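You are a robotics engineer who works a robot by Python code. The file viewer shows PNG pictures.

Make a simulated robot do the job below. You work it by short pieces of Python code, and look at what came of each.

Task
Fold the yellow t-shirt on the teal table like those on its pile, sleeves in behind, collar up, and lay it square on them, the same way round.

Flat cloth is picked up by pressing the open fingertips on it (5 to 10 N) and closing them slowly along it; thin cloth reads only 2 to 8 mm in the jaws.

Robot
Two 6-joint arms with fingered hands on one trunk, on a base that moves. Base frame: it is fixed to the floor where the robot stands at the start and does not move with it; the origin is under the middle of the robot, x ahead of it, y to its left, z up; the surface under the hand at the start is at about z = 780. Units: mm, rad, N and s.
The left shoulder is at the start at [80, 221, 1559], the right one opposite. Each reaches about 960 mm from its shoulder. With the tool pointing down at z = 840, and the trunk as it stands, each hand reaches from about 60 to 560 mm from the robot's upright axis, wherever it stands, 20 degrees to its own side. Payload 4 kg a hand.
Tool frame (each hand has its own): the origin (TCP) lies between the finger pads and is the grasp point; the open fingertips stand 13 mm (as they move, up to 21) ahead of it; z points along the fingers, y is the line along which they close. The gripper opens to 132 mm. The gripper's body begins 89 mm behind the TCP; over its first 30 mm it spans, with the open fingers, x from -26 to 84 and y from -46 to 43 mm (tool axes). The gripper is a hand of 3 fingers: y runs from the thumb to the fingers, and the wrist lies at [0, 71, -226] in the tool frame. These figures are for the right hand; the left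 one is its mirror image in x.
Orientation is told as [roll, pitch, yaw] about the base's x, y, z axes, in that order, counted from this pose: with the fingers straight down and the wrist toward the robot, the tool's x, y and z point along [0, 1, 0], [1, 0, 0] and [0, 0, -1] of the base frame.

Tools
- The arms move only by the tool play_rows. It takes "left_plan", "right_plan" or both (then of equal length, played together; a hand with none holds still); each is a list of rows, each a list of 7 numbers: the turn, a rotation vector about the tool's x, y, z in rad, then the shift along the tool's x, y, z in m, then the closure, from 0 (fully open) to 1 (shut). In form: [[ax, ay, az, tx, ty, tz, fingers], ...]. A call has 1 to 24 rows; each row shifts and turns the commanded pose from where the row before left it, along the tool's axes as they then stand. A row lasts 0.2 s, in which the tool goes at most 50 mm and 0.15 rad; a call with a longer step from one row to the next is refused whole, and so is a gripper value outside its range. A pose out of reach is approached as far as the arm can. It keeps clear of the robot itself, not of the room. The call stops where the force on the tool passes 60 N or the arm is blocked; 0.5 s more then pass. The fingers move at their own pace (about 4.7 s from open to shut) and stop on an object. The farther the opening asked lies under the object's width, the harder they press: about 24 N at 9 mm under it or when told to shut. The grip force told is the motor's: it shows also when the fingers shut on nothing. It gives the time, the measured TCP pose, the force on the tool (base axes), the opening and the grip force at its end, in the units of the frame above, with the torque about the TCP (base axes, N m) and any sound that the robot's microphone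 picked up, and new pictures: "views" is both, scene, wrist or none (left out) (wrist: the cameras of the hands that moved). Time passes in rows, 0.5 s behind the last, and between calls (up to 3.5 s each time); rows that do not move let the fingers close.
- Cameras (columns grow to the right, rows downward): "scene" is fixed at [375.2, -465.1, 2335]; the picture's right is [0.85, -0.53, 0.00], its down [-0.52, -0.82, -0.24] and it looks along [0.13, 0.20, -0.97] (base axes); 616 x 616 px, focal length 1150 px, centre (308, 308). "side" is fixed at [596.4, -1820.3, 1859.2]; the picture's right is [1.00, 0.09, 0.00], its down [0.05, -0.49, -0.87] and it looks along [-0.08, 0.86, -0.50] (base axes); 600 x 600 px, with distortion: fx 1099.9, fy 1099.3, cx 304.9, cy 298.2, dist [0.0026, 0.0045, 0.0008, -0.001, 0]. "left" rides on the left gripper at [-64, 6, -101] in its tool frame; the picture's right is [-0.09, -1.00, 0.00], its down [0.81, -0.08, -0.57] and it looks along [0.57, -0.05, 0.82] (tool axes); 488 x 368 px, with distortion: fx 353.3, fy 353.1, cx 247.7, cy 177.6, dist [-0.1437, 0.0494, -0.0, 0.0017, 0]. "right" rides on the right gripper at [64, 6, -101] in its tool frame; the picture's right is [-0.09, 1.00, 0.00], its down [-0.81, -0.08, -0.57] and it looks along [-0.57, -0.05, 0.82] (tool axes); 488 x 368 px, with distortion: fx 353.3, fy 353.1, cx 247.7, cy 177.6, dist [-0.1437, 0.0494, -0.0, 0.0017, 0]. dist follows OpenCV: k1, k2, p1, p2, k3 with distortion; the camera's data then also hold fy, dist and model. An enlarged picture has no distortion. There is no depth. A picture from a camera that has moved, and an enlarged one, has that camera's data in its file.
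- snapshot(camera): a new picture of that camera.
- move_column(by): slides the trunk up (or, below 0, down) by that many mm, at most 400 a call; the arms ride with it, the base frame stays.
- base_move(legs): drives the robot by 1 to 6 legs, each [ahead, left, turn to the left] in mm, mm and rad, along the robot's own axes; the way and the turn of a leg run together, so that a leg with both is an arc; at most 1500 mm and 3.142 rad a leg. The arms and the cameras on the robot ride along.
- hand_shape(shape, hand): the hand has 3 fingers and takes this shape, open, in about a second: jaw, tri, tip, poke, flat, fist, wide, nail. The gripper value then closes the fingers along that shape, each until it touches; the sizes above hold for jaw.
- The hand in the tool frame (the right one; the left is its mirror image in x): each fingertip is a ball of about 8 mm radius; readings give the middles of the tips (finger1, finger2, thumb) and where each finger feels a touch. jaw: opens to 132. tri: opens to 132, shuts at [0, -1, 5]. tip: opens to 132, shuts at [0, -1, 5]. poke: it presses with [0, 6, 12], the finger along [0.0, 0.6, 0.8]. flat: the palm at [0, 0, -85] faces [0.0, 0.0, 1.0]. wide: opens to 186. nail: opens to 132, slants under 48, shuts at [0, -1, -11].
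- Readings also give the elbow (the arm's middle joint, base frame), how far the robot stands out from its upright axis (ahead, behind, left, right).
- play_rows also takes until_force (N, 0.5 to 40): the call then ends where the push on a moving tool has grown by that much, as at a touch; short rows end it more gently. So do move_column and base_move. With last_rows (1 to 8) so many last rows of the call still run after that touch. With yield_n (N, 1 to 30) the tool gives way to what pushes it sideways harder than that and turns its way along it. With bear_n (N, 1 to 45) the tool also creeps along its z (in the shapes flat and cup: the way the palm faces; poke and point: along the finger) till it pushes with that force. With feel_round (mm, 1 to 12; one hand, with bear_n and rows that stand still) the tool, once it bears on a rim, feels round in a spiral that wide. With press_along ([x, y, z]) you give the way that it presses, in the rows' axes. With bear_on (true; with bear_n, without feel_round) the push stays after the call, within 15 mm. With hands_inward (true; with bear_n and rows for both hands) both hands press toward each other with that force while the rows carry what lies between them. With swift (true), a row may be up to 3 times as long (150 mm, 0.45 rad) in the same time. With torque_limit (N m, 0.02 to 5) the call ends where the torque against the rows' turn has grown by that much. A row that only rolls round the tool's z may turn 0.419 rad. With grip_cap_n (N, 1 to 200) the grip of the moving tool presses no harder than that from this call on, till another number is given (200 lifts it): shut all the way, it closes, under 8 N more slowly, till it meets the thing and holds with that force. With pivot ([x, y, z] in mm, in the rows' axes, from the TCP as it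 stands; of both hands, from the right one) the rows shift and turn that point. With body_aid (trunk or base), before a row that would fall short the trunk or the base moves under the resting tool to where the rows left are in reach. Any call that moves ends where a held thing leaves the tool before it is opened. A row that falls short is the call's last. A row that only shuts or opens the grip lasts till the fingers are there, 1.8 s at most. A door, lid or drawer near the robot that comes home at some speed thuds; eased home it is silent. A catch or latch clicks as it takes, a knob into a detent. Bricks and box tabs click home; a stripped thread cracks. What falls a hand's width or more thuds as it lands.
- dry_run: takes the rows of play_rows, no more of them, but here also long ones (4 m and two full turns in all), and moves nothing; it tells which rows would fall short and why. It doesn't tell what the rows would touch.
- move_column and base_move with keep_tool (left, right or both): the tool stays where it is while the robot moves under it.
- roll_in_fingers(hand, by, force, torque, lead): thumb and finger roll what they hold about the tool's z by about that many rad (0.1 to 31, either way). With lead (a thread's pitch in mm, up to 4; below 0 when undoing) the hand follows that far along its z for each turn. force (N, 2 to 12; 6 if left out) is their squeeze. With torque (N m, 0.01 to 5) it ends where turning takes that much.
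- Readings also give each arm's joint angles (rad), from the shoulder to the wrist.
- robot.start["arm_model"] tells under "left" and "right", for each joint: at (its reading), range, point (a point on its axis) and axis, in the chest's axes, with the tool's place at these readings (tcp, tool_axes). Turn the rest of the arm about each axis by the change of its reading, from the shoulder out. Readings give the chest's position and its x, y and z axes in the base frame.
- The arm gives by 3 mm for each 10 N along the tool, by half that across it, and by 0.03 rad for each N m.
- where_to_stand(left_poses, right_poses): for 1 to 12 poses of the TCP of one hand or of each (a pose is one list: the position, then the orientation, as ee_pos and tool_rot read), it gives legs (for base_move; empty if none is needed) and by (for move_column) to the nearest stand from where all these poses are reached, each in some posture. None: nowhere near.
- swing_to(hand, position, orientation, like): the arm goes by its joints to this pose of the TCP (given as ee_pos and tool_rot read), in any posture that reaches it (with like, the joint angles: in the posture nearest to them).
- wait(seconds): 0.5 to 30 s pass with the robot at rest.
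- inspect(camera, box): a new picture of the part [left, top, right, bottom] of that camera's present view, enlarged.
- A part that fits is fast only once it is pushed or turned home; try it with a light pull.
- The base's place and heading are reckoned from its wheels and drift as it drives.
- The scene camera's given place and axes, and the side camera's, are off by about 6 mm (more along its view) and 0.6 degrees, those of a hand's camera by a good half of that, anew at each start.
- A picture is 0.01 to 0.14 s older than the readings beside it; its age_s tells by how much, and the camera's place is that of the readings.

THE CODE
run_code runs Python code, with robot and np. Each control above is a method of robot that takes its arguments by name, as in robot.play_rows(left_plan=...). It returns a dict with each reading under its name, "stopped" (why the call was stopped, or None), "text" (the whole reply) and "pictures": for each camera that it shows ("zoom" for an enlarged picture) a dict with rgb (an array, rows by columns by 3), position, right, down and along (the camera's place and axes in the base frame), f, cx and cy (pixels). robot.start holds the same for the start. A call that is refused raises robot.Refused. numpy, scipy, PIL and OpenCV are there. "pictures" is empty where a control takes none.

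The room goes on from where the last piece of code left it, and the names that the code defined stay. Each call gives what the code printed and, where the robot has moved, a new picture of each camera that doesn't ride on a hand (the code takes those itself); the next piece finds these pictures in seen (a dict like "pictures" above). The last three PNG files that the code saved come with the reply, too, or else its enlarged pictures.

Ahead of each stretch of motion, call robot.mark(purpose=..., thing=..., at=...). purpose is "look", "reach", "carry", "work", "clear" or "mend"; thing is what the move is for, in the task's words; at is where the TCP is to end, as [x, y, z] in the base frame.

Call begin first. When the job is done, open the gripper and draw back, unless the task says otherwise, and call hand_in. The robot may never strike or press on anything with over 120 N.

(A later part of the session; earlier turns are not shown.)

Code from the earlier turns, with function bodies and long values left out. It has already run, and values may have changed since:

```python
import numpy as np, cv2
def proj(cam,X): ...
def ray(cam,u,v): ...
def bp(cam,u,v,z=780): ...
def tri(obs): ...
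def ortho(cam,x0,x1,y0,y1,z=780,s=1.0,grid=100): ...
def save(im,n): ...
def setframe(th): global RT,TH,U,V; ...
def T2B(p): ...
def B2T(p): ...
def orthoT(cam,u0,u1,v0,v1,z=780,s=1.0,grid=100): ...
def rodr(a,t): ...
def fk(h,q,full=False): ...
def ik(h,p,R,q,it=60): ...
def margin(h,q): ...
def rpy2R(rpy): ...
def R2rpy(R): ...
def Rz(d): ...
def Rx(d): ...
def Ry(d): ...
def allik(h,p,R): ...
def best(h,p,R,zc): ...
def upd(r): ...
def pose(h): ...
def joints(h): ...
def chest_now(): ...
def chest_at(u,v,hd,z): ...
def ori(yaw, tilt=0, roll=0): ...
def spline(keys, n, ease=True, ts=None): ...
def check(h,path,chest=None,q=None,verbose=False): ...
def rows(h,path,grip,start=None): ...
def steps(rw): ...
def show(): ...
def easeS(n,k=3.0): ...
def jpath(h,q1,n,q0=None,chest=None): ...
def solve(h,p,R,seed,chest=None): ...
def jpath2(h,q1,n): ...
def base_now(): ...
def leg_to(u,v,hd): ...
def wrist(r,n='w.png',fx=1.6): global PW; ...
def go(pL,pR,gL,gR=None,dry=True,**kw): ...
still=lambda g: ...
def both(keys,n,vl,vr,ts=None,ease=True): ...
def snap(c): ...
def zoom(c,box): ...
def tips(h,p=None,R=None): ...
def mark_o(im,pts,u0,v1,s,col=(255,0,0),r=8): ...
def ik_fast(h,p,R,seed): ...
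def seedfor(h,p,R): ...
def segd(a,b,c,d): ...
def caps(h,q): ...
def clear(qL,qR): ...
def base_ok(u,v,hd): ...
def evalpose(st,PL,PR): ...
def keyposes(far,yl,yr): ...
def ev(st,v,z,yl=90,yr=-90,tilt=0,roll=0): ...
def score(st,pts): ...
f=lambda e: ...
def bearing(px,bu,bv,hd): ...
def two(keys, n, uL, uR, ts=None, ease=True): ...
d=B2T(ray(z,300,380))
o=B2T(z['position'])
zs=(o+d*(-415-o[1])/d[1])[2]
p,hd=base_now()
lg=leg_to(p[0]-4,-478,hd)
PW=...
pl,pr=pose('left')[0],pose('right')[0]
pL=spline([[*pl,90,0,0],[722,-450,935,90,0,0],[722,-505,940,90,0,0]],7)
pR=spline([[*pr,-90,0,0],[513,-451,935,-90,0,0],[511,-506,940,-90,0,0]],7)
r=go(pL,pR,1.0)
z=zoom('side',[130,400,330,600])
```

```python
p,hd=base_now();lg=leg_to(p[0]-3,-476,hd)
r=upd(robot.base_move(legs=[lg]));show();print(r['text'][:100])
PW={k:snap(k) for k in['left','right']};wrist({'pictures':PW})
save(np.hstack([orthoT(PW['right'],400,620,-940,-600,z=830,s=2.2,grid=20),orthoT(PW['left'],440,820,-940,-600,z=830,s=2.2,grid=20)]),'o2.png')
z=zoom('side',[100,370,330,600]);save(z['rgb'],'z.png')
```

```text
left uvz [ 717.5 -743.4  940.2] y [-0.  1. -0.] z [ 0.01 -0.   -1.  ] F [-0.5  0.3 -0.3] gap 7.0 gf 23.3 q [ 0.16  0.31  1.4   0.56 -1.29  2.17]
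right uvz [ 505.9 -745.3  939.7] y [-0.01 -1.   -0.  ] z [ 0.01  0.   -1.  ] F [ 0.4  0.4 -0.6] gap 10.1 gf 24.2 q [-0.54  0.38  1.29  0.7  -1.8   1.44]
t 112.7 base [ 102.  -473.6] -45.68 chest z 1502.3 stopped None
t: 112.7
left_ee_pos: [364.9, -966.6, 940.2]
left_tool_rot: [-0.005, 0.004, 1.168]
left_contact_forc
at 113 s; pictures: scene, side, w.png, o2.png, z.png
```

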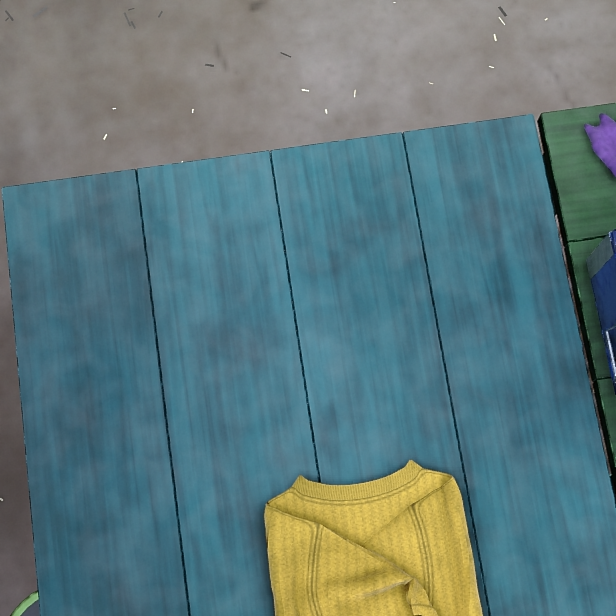

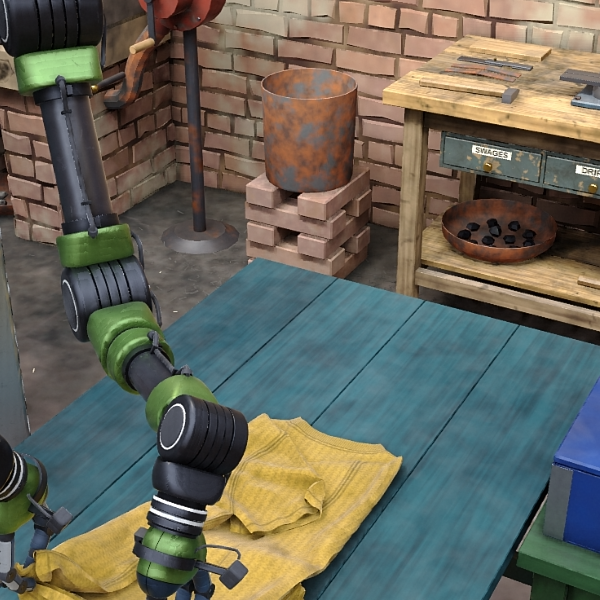

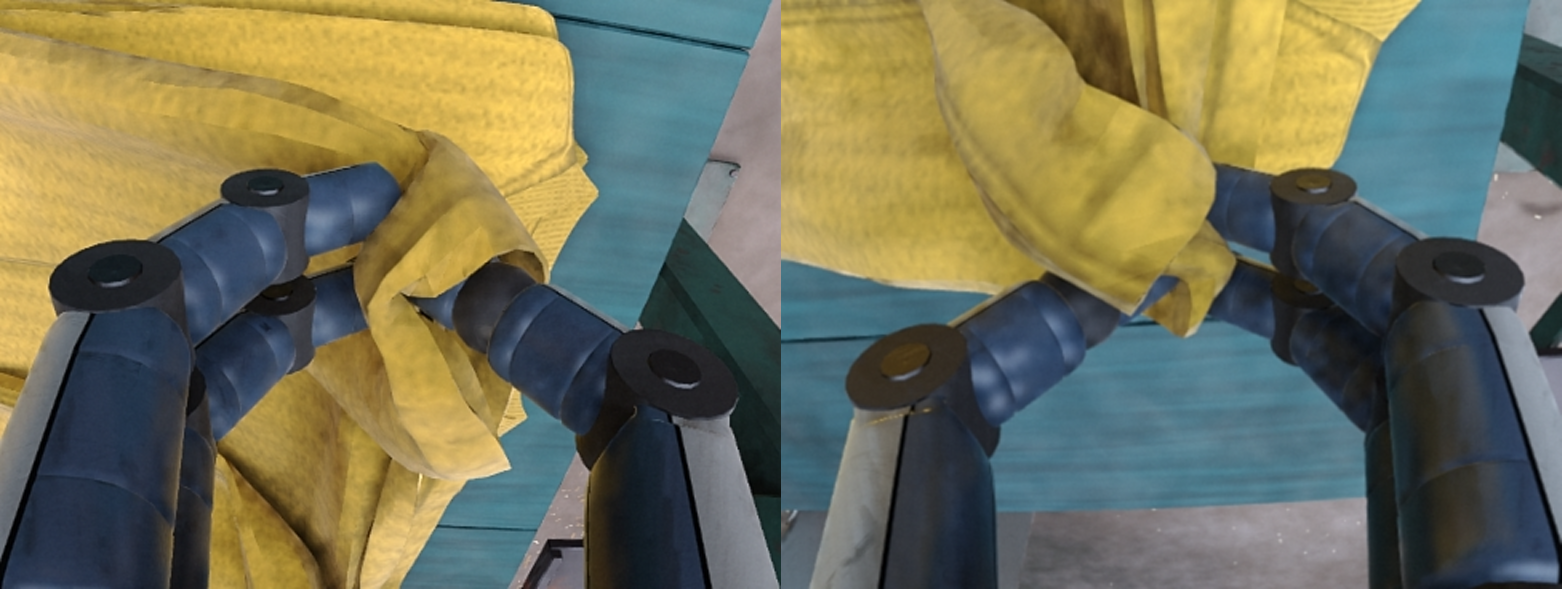

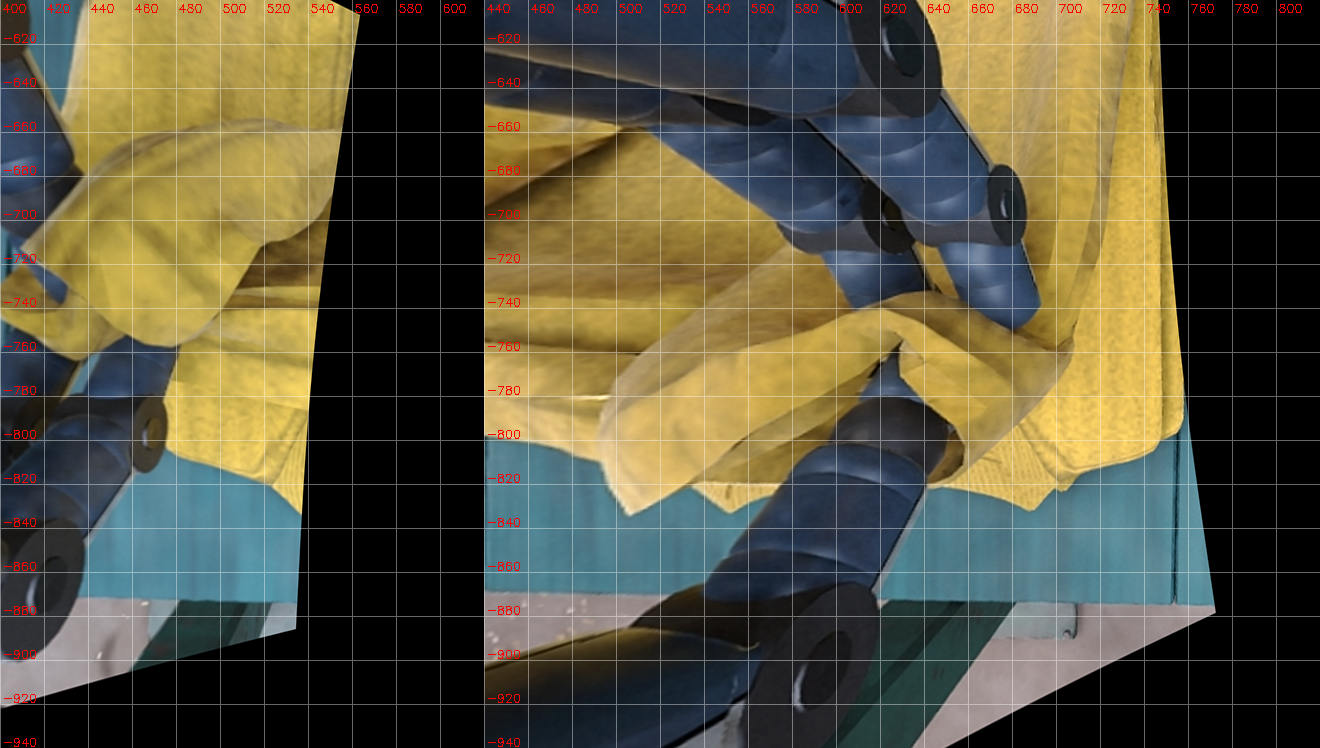

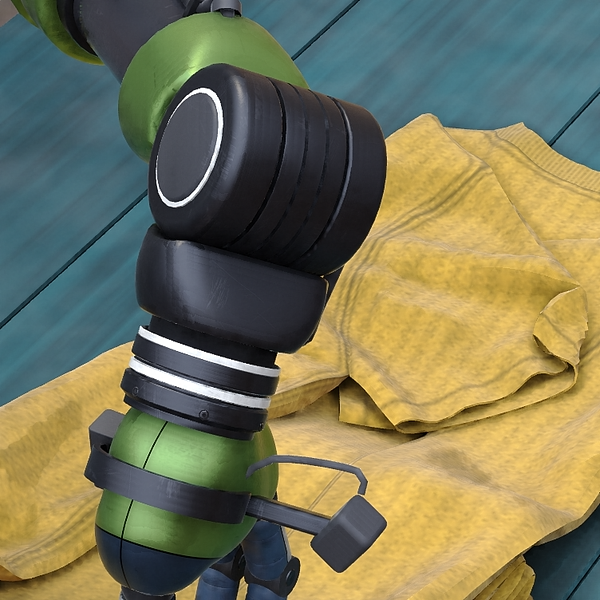

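```python
sc=snap('scene');save(orthoT(sc,400,850,-380,0,z=788,s=2,grid=20),'o2.png')
for px in [(300,476),(413,461),(266,503),(455,476)]: print(np.round(B2T(bp(sc,*px,787))))
ZL=zoom('left',[150,0,420,200]);save(cv2.resize(ZL['rgb'],None,fx=2,fy=2),'z.png')
PILE_L=dict(PW)
```

```text
[ 540. -134.  787.]
[ 693. -138.  787.]
[ 490. -163.  787.]
[ 745. -166.  787.]
at 113 s; pictures: o2.png, z.png
```

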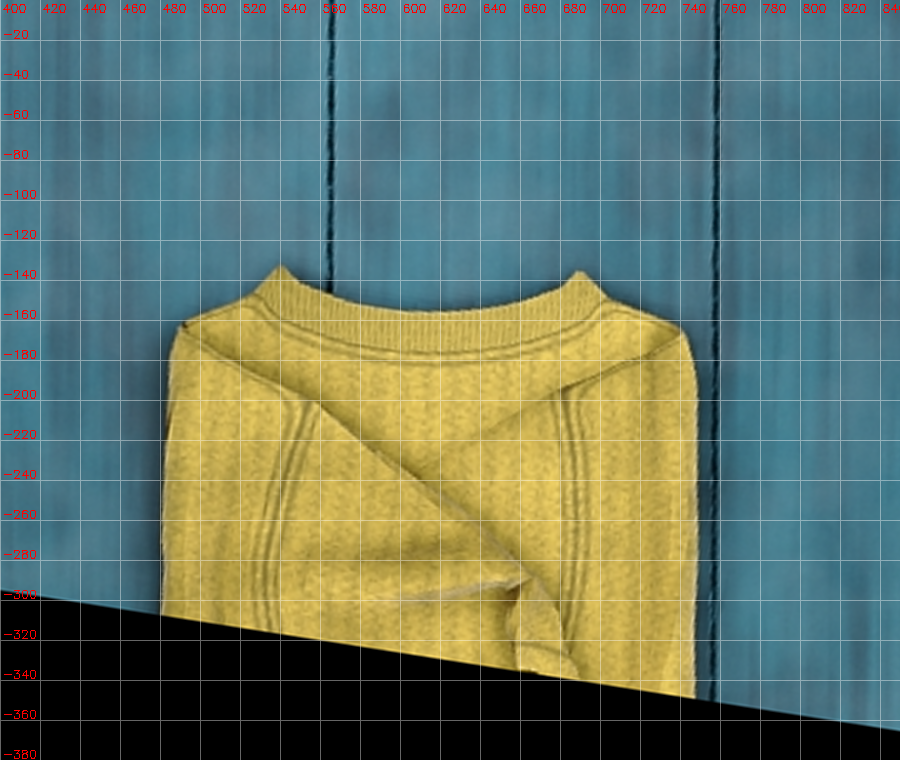

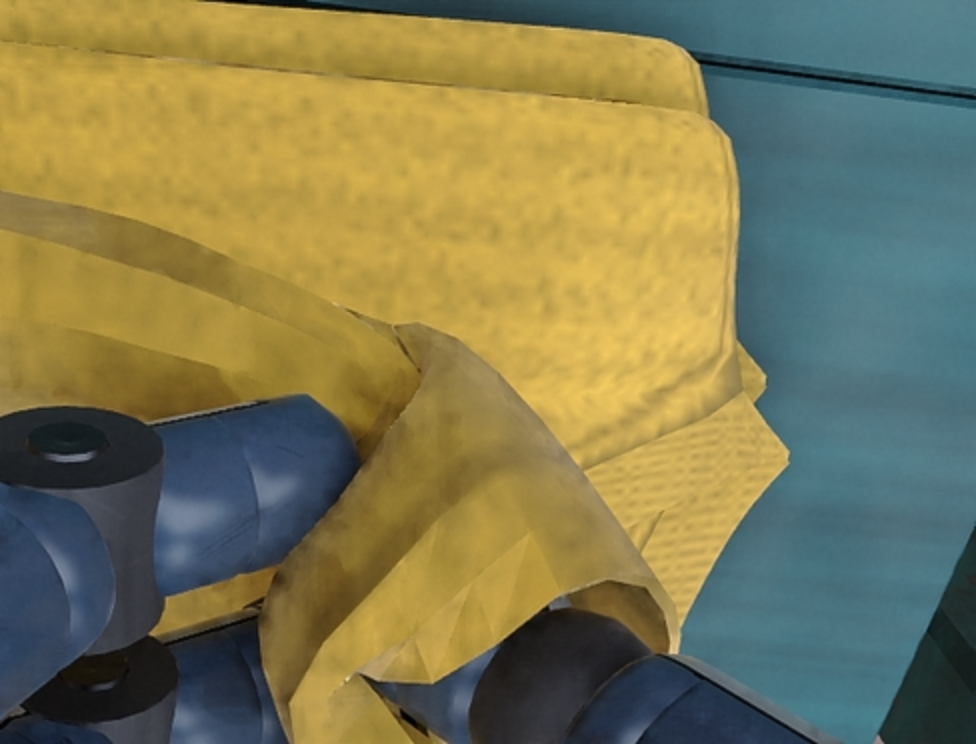

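```python
pl,pr=pose('left')[0],pose('right')[0]
pL=spline([[*pl,90,0,0],[719,-756,895,90,0,0],[720,-761,854,90,0,0]],9)
pR=spline([[*pr,-90,0,0],[511,-757,895,-90,0,0],[514,-762,854,-90,0,0]],9)
check('left',pL);check('right',pR)
r=go(pL,pR,1.0,views='wrist')
if r:
    wrist(r)
    save(np.hstack([orthoT(PW['right'],420,600,-880,-640,z=836,s=3,grid=20),orthoT(PW['left'],480,790,-880,-640,z=836,s=3,grid=20)]),'o2.png')
```

```text
left min margin 0.74 (joint 4,row 0) maxstep 0.05 end q [ 0.13  0.41  1.    0.63 -1.03  2.01]
right min margin 0.21 (joint 4,row 0) maxstep 0.06 end q [-0.51  0.49  0.86  0.67 -1.58  1.21]
left uvz [ 720.4 -761.4  853.5] y [-0.  1. -0.] z [ 0. -0. -1.] F [0.4 0.5 0.8] gap 7.0 gf 23.7 q [ 0.14  0.39  1.03  0.63 -1.03  2.01]
right uvz [ 514.5 -762.3  853.7] y [ 0. -1. -0.] z [ 0.  0. -1.] F [-0.   0.8  0.6] gap 10.1 gf 23.9 q [-0.52  0.48  0.89  0.67 -1.59  1.22]
t 115.1 base [ 102.1 -473.4] -45.68 chest z 1502.3 stopped None
at 115 s; pictures: scene, side, w.png, o2.png
```

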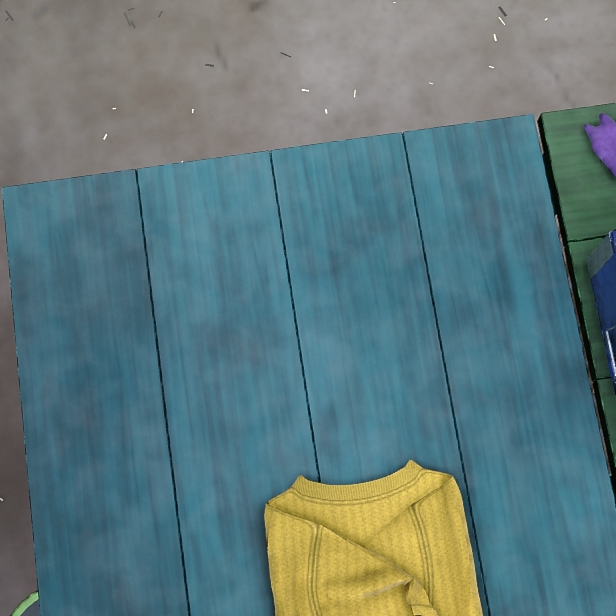

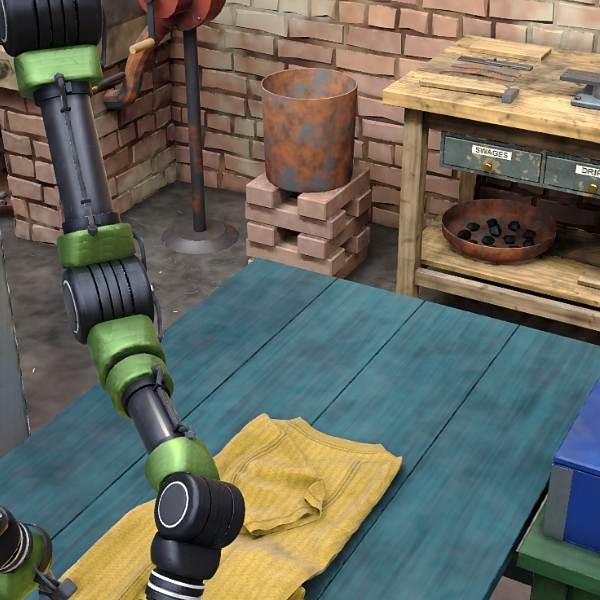

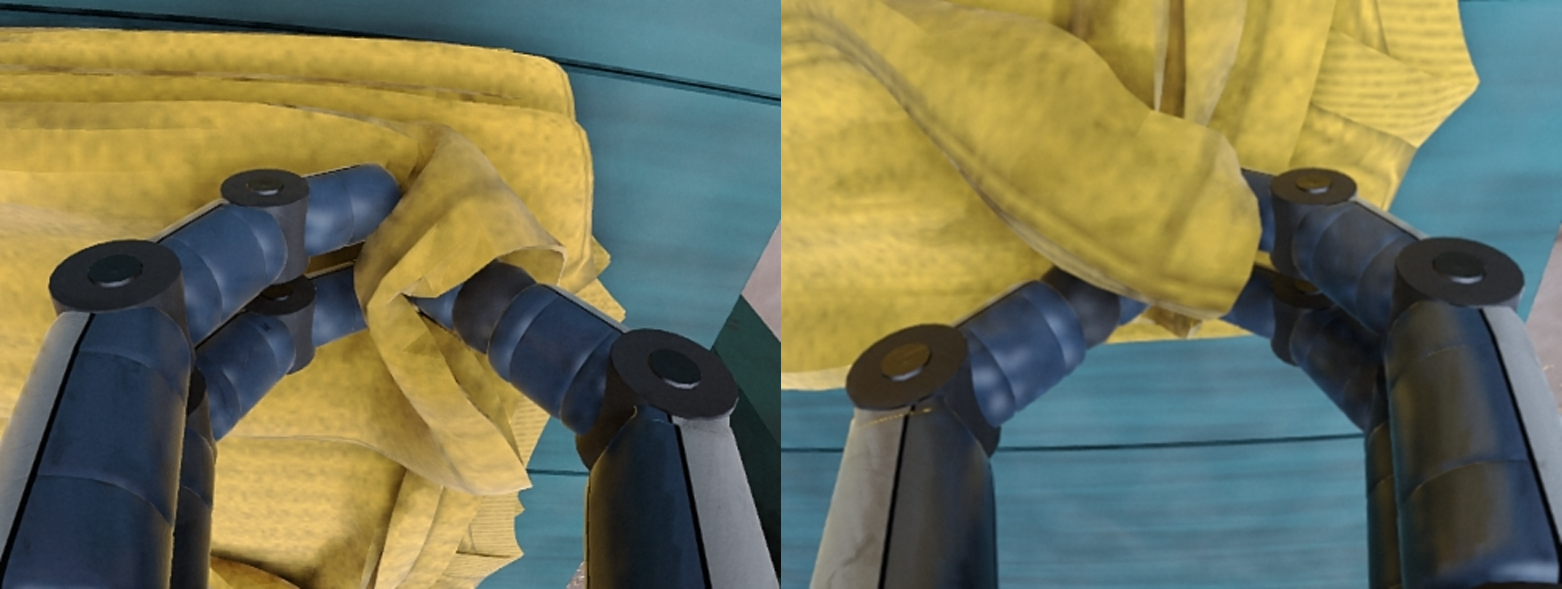

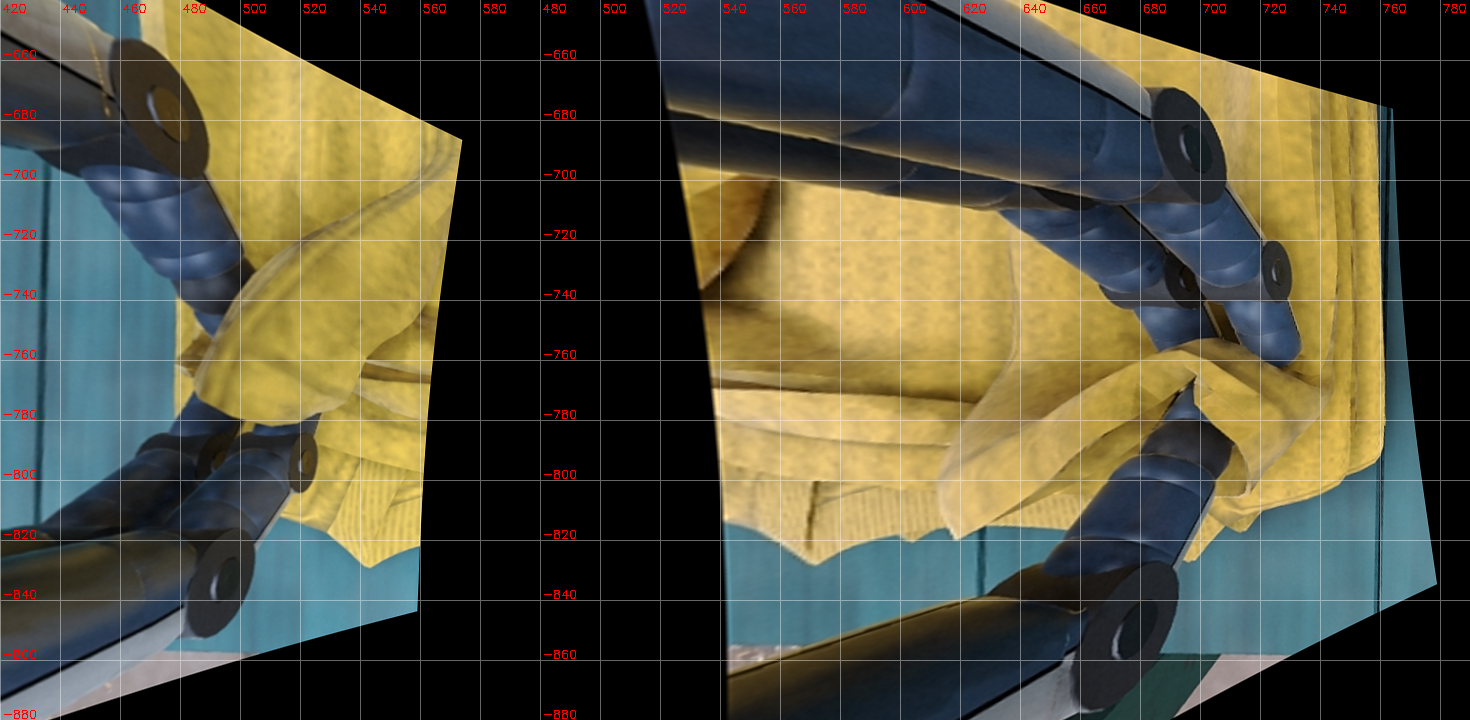

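```python
robot.mark(purpose='clear',thing='yellow t-shirt: let go of the hem on the pile',at=T2B([720,-808,880]).tolist())
pl,pr=pose('left')[0],pose('right')[0]
pL=spline([[*pl,90,0,0],[720,-776,856,90,0,0],[720,-800,866,90,0,0],[720,-808,890,90,0,0]],14,ts=[0,0.45,0.78,1],ease=False)
pR=spline([[*pr,-90,0,0],[514,-777,856,-90,0,0],[514,-801,866,-90,0,0],[514,-809,890,-90,0,0]],14,ts=[0,0.45,0.78,1],ease=False)
check('left',pL);check('right',pR)
r=go(pL,pR,np.r_[np.linspace(0.9,0.68,6),[0.68]*8],views='wrist')
if r:
    wrist(r)
    save(np.hstack([orthoT(PW['right'],420,600,-880,-640,z=836,s=3,grid=20),orthoT(PW['left'],480,790,-880,-640,z=836,s=3,grid=20)]),'o2.png')
```

```text
left min margin 0.88 (joint 2,row 10) maxstep 0.04 end q [ 0.07  0.48  0.99  0.59 -1.04  2.11]
right min margin 0.30 (joint 4,row 13) maxstep 0.04 end q [-0.43  0.51  0.94  0.65 -1.71  1.21]
left uvz [ 719.5 -808.8  889.4] y [ 0.01  1.   -0.  ] z [-0. -0. -1.] F [-0.3 -0.  -0.3] gap 41.4 gf 0.0 q [ 0.07  0.47  1.02  0.59 -1.05  2.11]
right uvz [ 513.7 -810.1  890. ] y [ 0. -1.  0.] z [-0. -0. -1.] F [-0.1  0.4 -0.4] gap 42.0 gf 0.0 q [-0.44  0.5   0.96  0.65 -1.72  1.23]
t 118.3 base [ 102.1 -473.4] -45.68 chest z 1502.3 stopped None
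at 118 s; pictures: scene, side, w.png, o2.png
```

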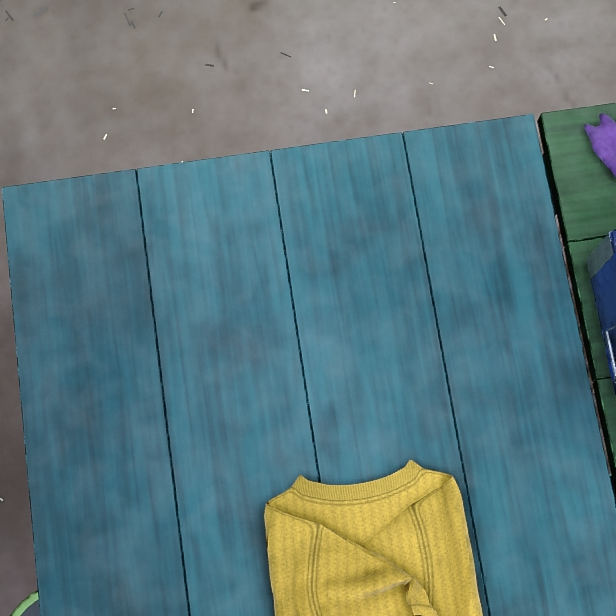

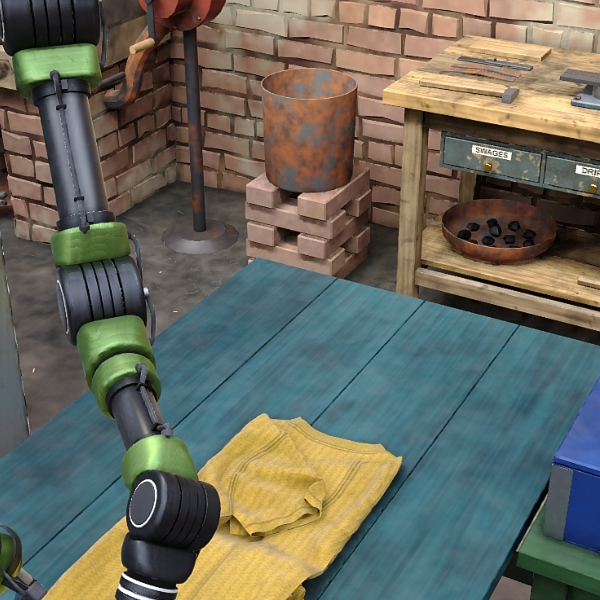

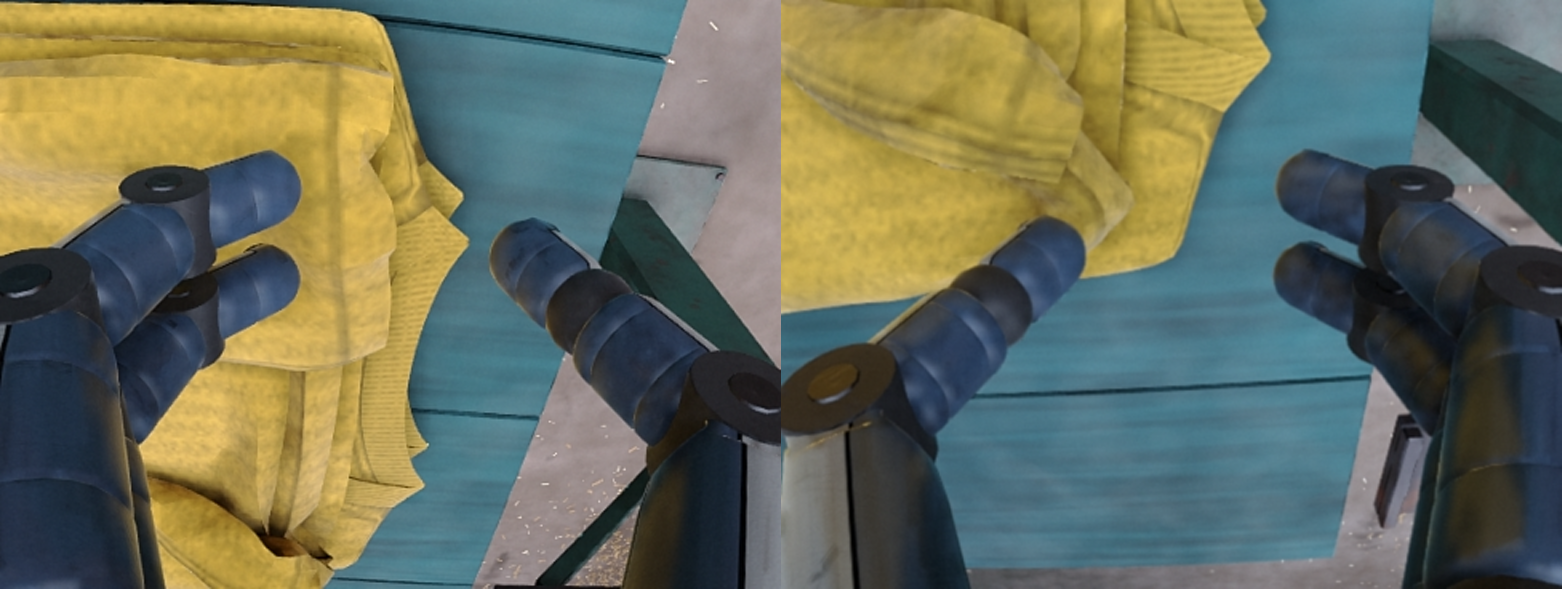

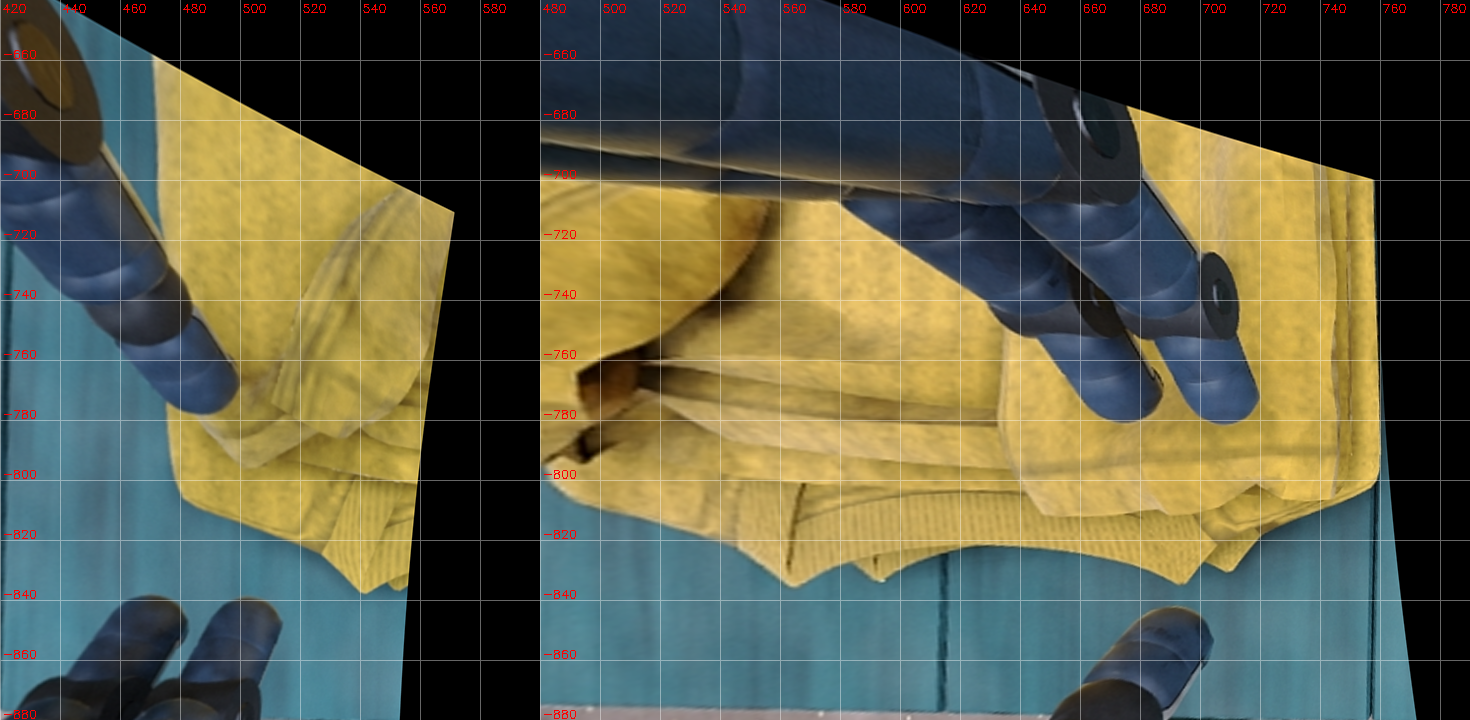

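```python
ZR=zoom('right',[0,0,290,218]);save(cv2.resize(ZR['rgb'],None,fx=2,fy=2,interpolation=cv2.INTER_CUBIC),'z.png')
ZL=zoom('left',[80,228,266,368]);save(cv2.resize(ZL['rgb'],None,fx=2,fy=2,interpolation=cv2.INTER_CUBIC),'z2.png')
HEM=dict(PW)
print(B2T(tri([(PW['right'],(1270-781)/1.6,57/1.6),(PW['left'],423/1.6,487/1.6)])[0]))
```

```text
[ 536.41 -839.8   817.44]
at 118 s; pictures: z.png, z2.png
```

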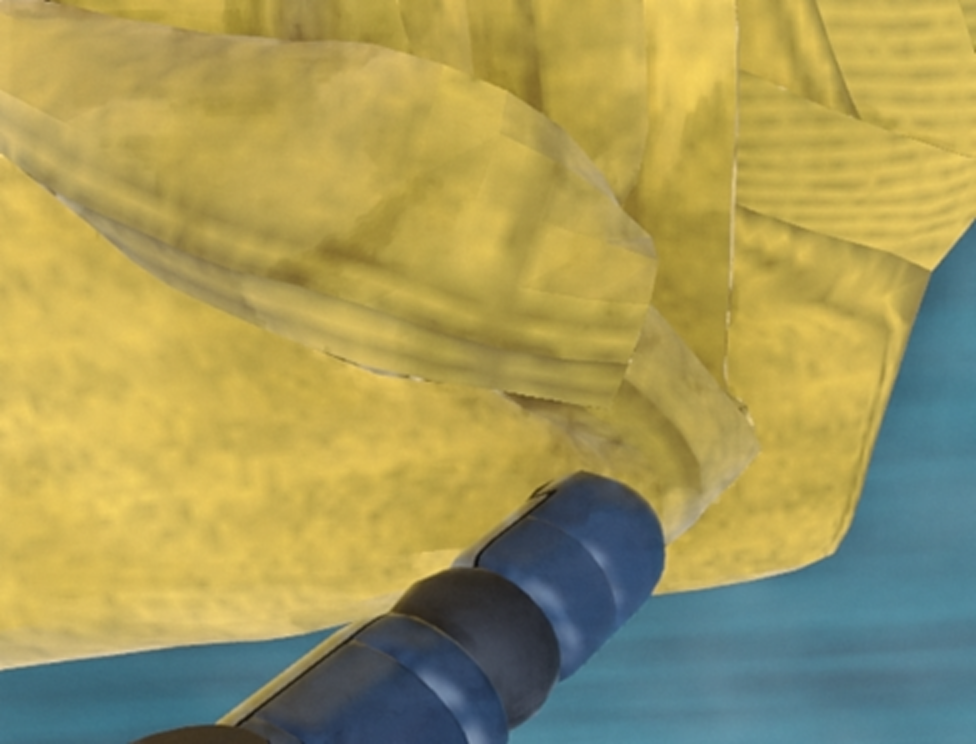

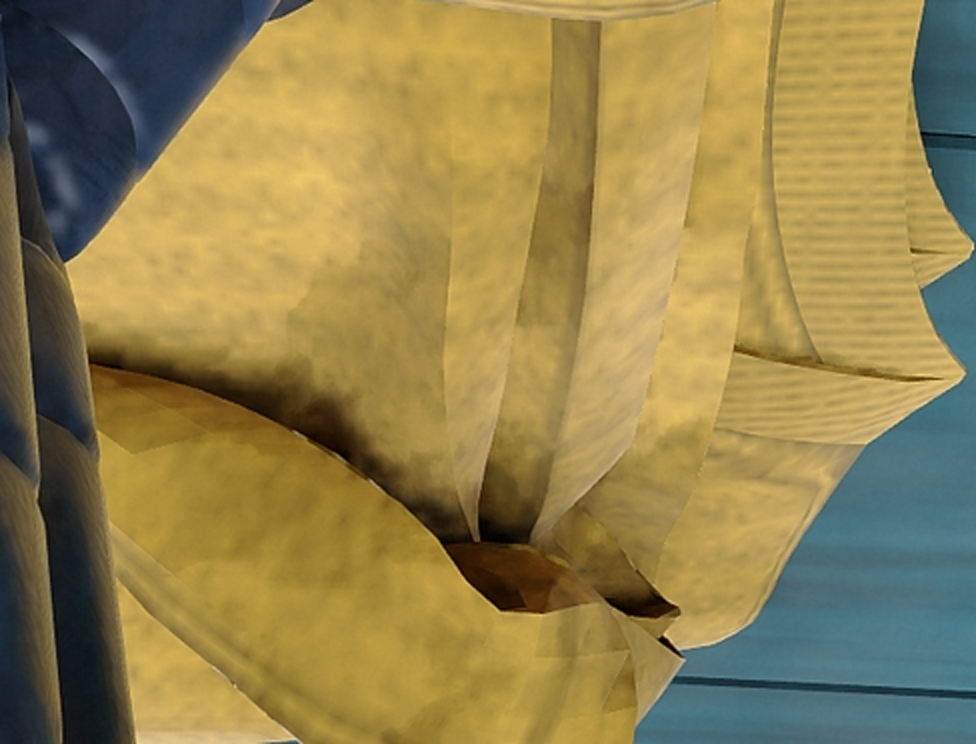

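```python
for a,b in [((760,450),(683,657)),((655,255),(500,610)),((655,255),(605,604)),((655,255),(545,612)),((500,92),(440,545)),((930,270),(868,441)),((835,550),(755,620)),((735,205),(716,428)),((745,410),(678,612))]:
    X,e=tri([(ZR,a[0]/2,a[1]/2),(ZL,b[0]/2,b[1]/2)]);print(a,b,np.round(B2T(X)),e)
for z_ in (845,855,865):
    print(z_,[np.round(B2T(bp(ZR,a[0]/2,a[1]/2,z_))[:2]) for a in [(615,405),(330,355),(60,200),(655,255),(300,42)]])
```

```text
(760, 450) (683, 657) [ 508. -797.  851.] [array([-2.9,  0.6]), array([ 2.6, -0.3])]
(655, 255) (500, 610) [ 540. -780.  860.] [array([-41. ,   4.7]), array([34.9, -3.9])]
(655, 255) (605, 604) [ 539. -788.  859.] [array([-10.,   2.]), array([ 8.4, -1.4])]
(655, 255) (545, 612) [ 540. -784.  860.] [array([-27.8,   4.1]), array([23.6, -3.2])]
(500, 92) (440, 545) [ 559. -770.  861.] [array([-31.5,   4.5]), array([25.5, -5.5])]
(930, 270) (868, 441) [ 522. -825.  820.] [array([-0.6,  0.1]), array([0.5, 0.1])]
(835, 550) (755, 620) [ 476. -807.  828.] [array([ 3.2, -0.7]), array([-3.2,  0.3])]
(735, 205) (716, 428) [ 537. -798.  829.] [array([ 3.3, -0.7]), array([-3.1,  0.3])]
(745, 410) (678, 612) [ 512. -796.  846.] [array([-1.9,  0.4]), array([ 1.7, -0.2])]
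845 [array([ 515., -778.]), array([ 526., -740.]), array([ 550., -713.]), array([ 535., -788.]), array([ 564., -750.])]
855 [array([ 519., -780.]), array([ 530., -745.]), array([ 552., -720.]), array([ 538., -790.]), array([ 565., -755.])]
865 [array([ 523., -783.]), array([ 533., -750.]), array([ 554., -727.]), array([ 541., -791.]), array([ 566., -759.])]
at 118 s; pictures: none, as the robot has not moved
```

```python
def check2(pL,pR,chest=None,qL=None,qR=None):
    c,Rc=chest if chest is not None else chest_now()
    qL=joints('left') if qL is None else qL;qR=joints('right') if qR is None else qR
    m=9;cl=1e9
    for (a,A),(b,B) in zip(pL,pR):
        qL,e1=ik('left',Rc.T@(a-c),Rc.T@A,qL);qR,e2=ik('right',Rc.T@(b-c),Rc.T@B,qR)
        m=min(m,margin('left',qL).min(),margin('right',qR).min(),-9 if max(e1,e2)>2e-3 else 9);cl=min(cl,clear(qL,qR))
    return round(float(m),2),round(cl),qL,qR
pl,pr=pose('left')[0],pose('right')[0]
pL=spline([[*pl,90,0,0],[728,-720,905,80,0,0],[730,-630,905,72,0,0],[730,-625,905,70,0,0]],18,ts=[0,0.25,0.6,1])
pR=spline([[*pr,-90,0,0],[502,-795,870,-90,0,0],[508,-794,861,-90,0,0],[560,-794,860,-90,0,0],[603,-794,860,-90,0,0]],18,ts=[0,0.22,0.36,0.68,1])
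print(check2(pL,pR)[:2])
robot.mark(purpose='work',thing='yellow t-shirt: smooth the curled hem corner',at=T2B([603,-794,860]).tolist())
r=go(pL,pR,0.68,views='wrist')
if r: wrist(r)
```

```text
(-9.0, 75)
NOT RUN right hand would fall short: row 13, 14, 15, 16, 17 (row 13: the arm is stretched; short by 9.0 mm and 0.0 rad; the last pose is in reach with the trunk moved by -200.0 mm; with body_aid the robot looks for a place from which the rows are in reach)
left fingertips at the last pose, as now bent (base frame): [[452.0, -850.0, 901.0], [434.0, -833.0, 902.0], [402.0, -884.0, 902.0]]
right fingertips at the last pose, as now bent (base frame): [[240.0, -998.0, 854.0], [218.0, -989.0, 855.0], [253.0, -939.0, 857.0]]
at 118 s; pictures: scene, side
```

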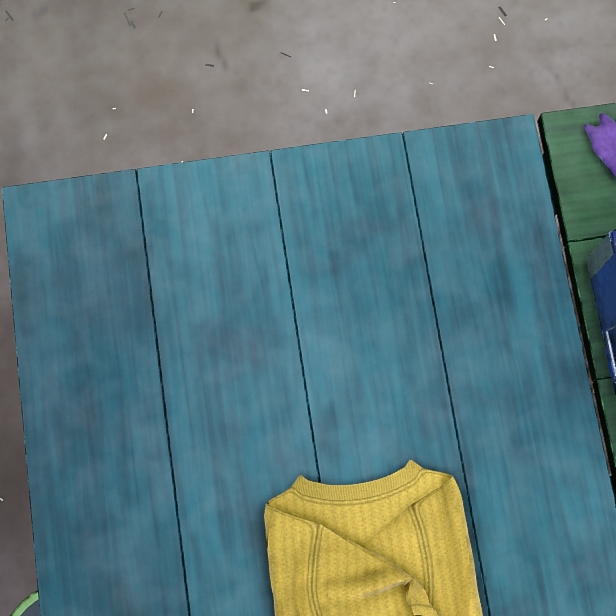

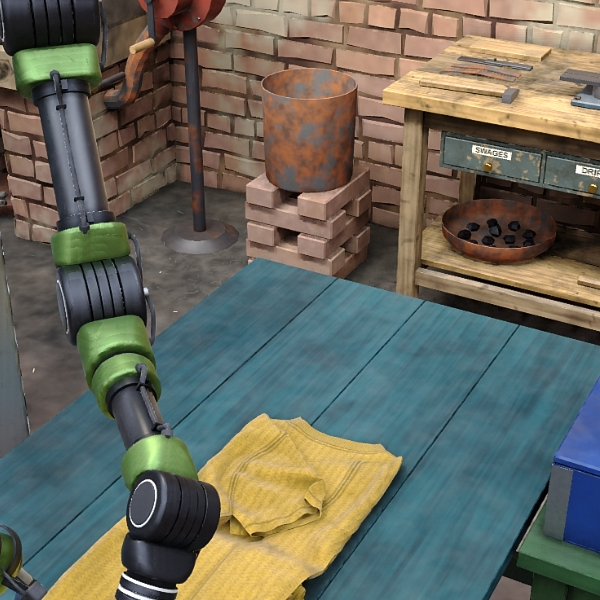

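```python
pR=spline([[*pr,-90,0,0],[502,-795,870,-90,3,0],[508,-794,861,-90,5,0],[558,-794,860,-90,14,0],[600,-794,860,-90,23,0]],18,ts=[0,0.22,0.36,0.68,1])
print(check2(pL,pR)[:2])
r=go(pL,pR,0.68,views='wrist')
if r: wrist(r)
```

```text
(0.3, 76)
left uvz [ 730.1 -625.1  906.2] y [0.34 0.94 0.  ] z [-0.01  0.   -1.  ] F [-0.3 -0.3  0.5] gap 41.4 gf 0.0 q [ 0.4   0.25  1.39  0.7  -1.59  1.66]
right uvz [ 600.4 -794.   860.5] y [ 0. -1.  0.] z [ 0.39  0.   -0.92] F [-0.   0.9 -0.6] gap 42.6 gf 0.0 q [-0.46  0.53  0.77  0.82 -1.31  0.86]
t 122.2 base [ 102.1 -473.4] -45.68 chest z 1502.3 stopped None
at 122 s; pictures: scene, side, w.png
```

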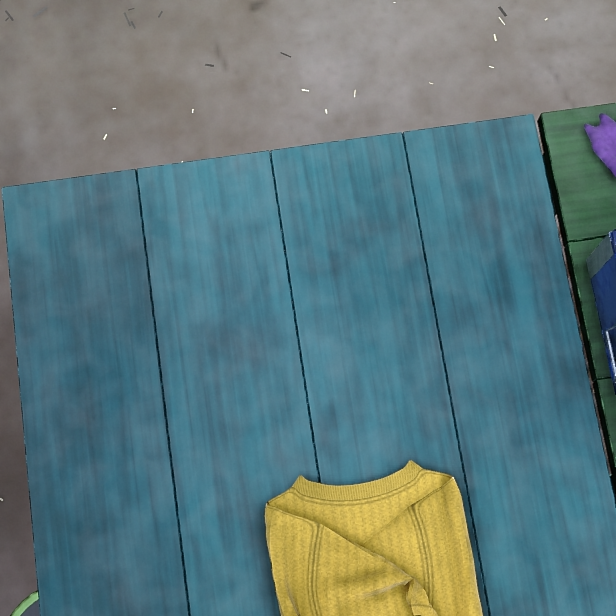

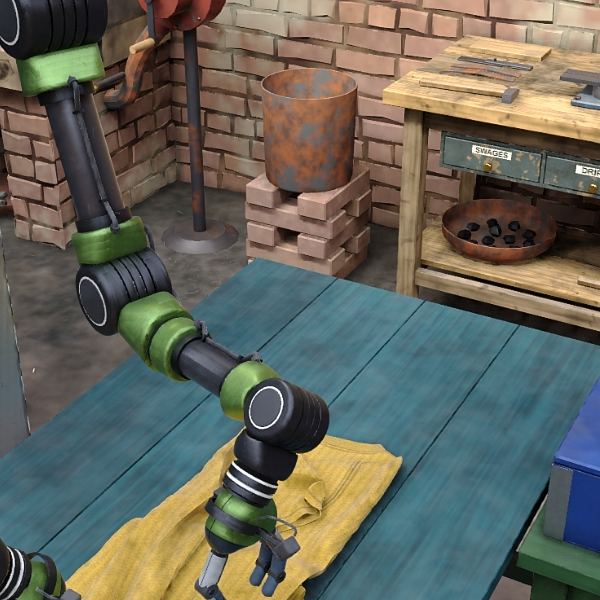

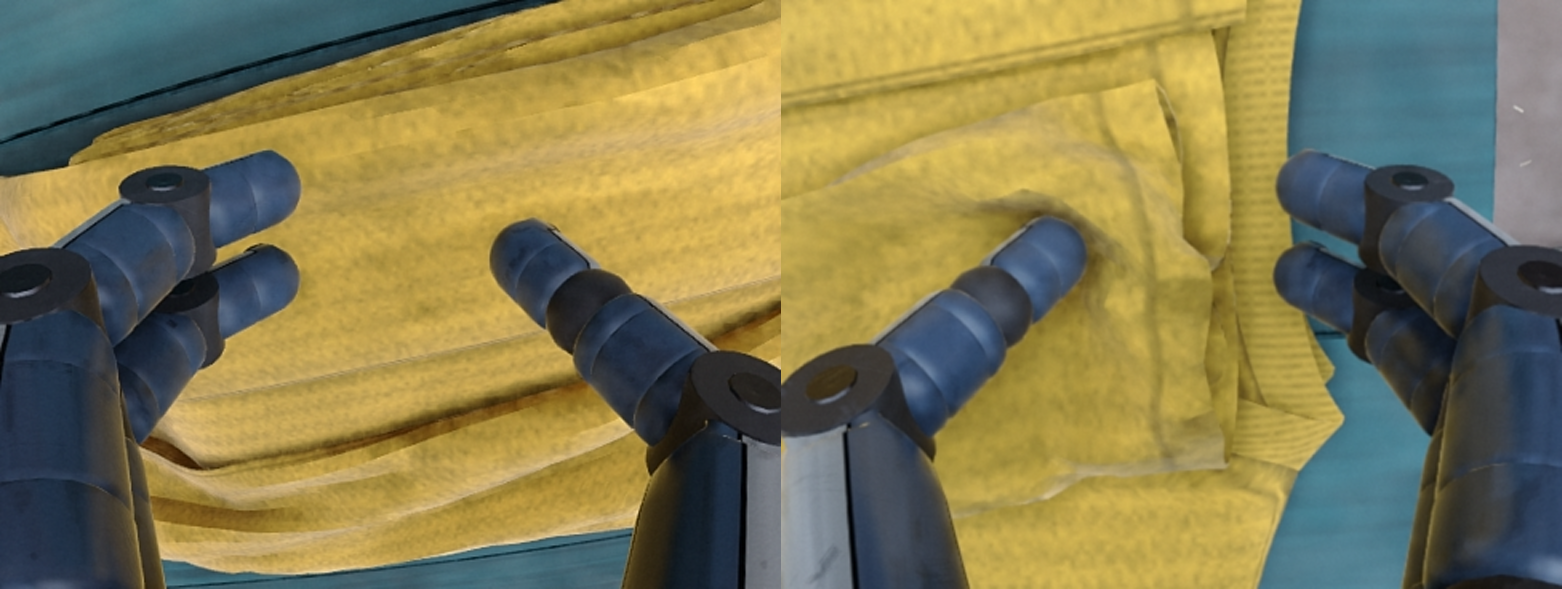

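```python
a=mark_o(orthoT(PW['right'],440,700,-860,-660,z=842,s=3,grid=20),tips('right'),440,-660,3)
b=orthoT(PW['left'],420,800,-780,-420,z=842,s=2.5,grid=20)
save(a,'o1.png');save(b,'o2.png')
z=zoom('side',[50,420,230,600]);save(z['rgb'],'z.png')
print(tips('right'))
```

```text
[[ 614.18 -823.14  859.94]
 [ 591.88 -823.47  851.3 ]
 [ 601.23 -764.36  856.95]]
at 123 s; pictures: o1.png, o2.png, z.png
```

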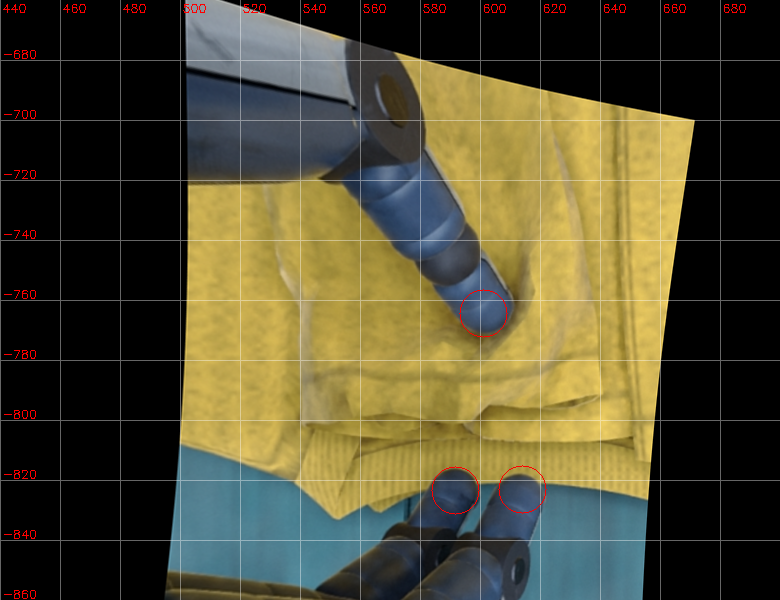

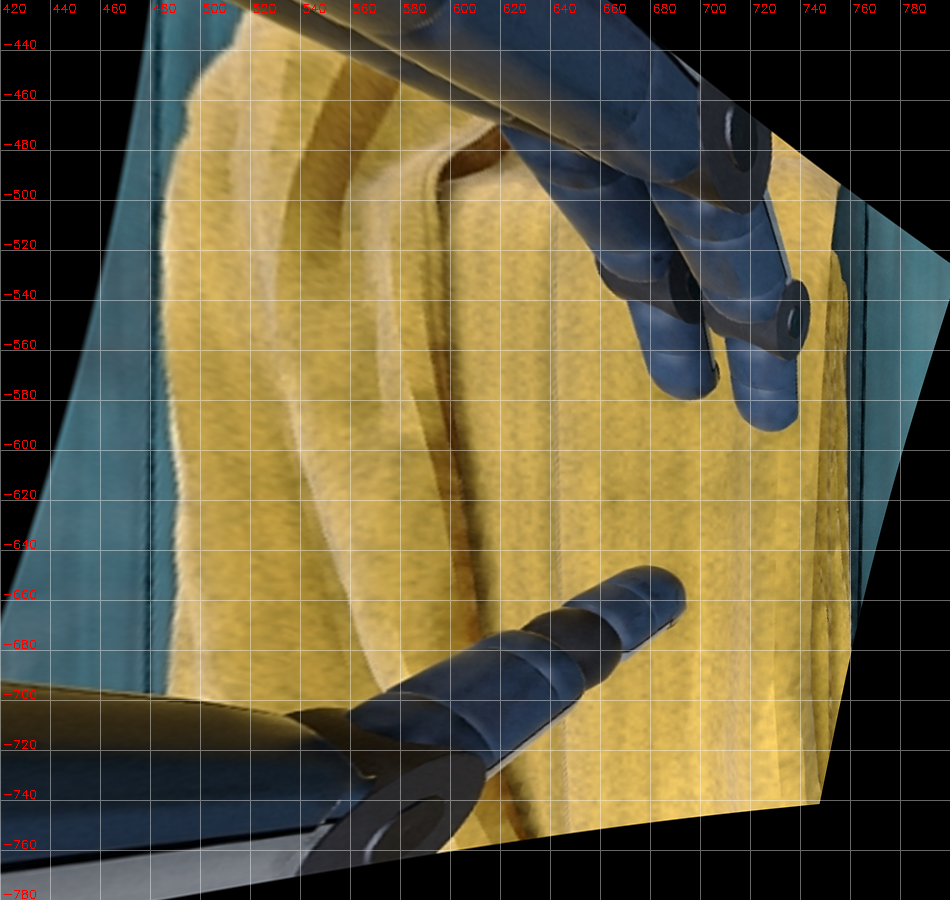

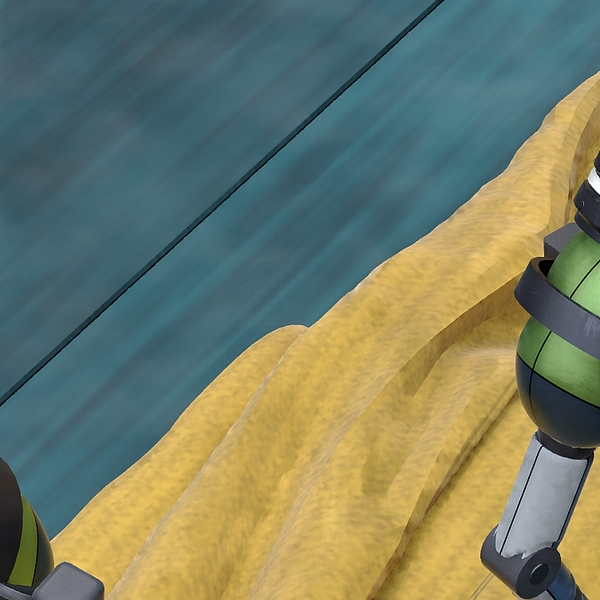

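```python
robot.mark(purpose='mend',thing='yellow t-shirt: near hem corner, pushed inward by the stroke',at=T2B([557,-783,845]).tolist())
pr=pose('right')[0]
pR=spline([[*pr,-90,23,0],[596,-793,882,-90,20,0],[562,-785,882,-90,7,0],[557,-783,866,-90,4,0]],10,ts=[0,0.25,0.7,1])
check('right',pR+[(np.array([557,-783,840.]),ori(-90,4))])
r=go(None,pR,np.linspace(0.69,0.74,10),views='wrist')
if r:
    wrist(r)
    save(mark_o(orthoT(PW['right'],440,660,-860,-660,z=840,s=3,grid=20),tips('right'),440,-660,3),'o1.png')
```

```text
right min margin 0.37 (joint 2,row 10) maxstep 0.27 end q [-0.49  0.72  0.4   0.7  -1.37  1.01]
left uvz [ 730.  -625.1  906.1] y [0.34 0.94 0.  ] z [-0.01  0.   -1.  ] F [-0.6 -0.2  0.3] gap 41.4 gf 0.1 q [ 0.4   0.25  1.39  0.7  -1.59  1.66]
right uvz [ 556.8 -782.4  866.3] y [-0.01 -1.   -0.  ] z [ 0.07  0.   -1.  ] F [0.6 0.2 0.2] gap 34.2 gf 0.0 q [-0.5   0.6   0.72  0.69 -1.51  1.14]
t 125.5 base [ 102.1 -473.4] -45.68 chest z 1502.3 stopped None
at 126 s; pictures: scene, side, w.png, o1.png
```

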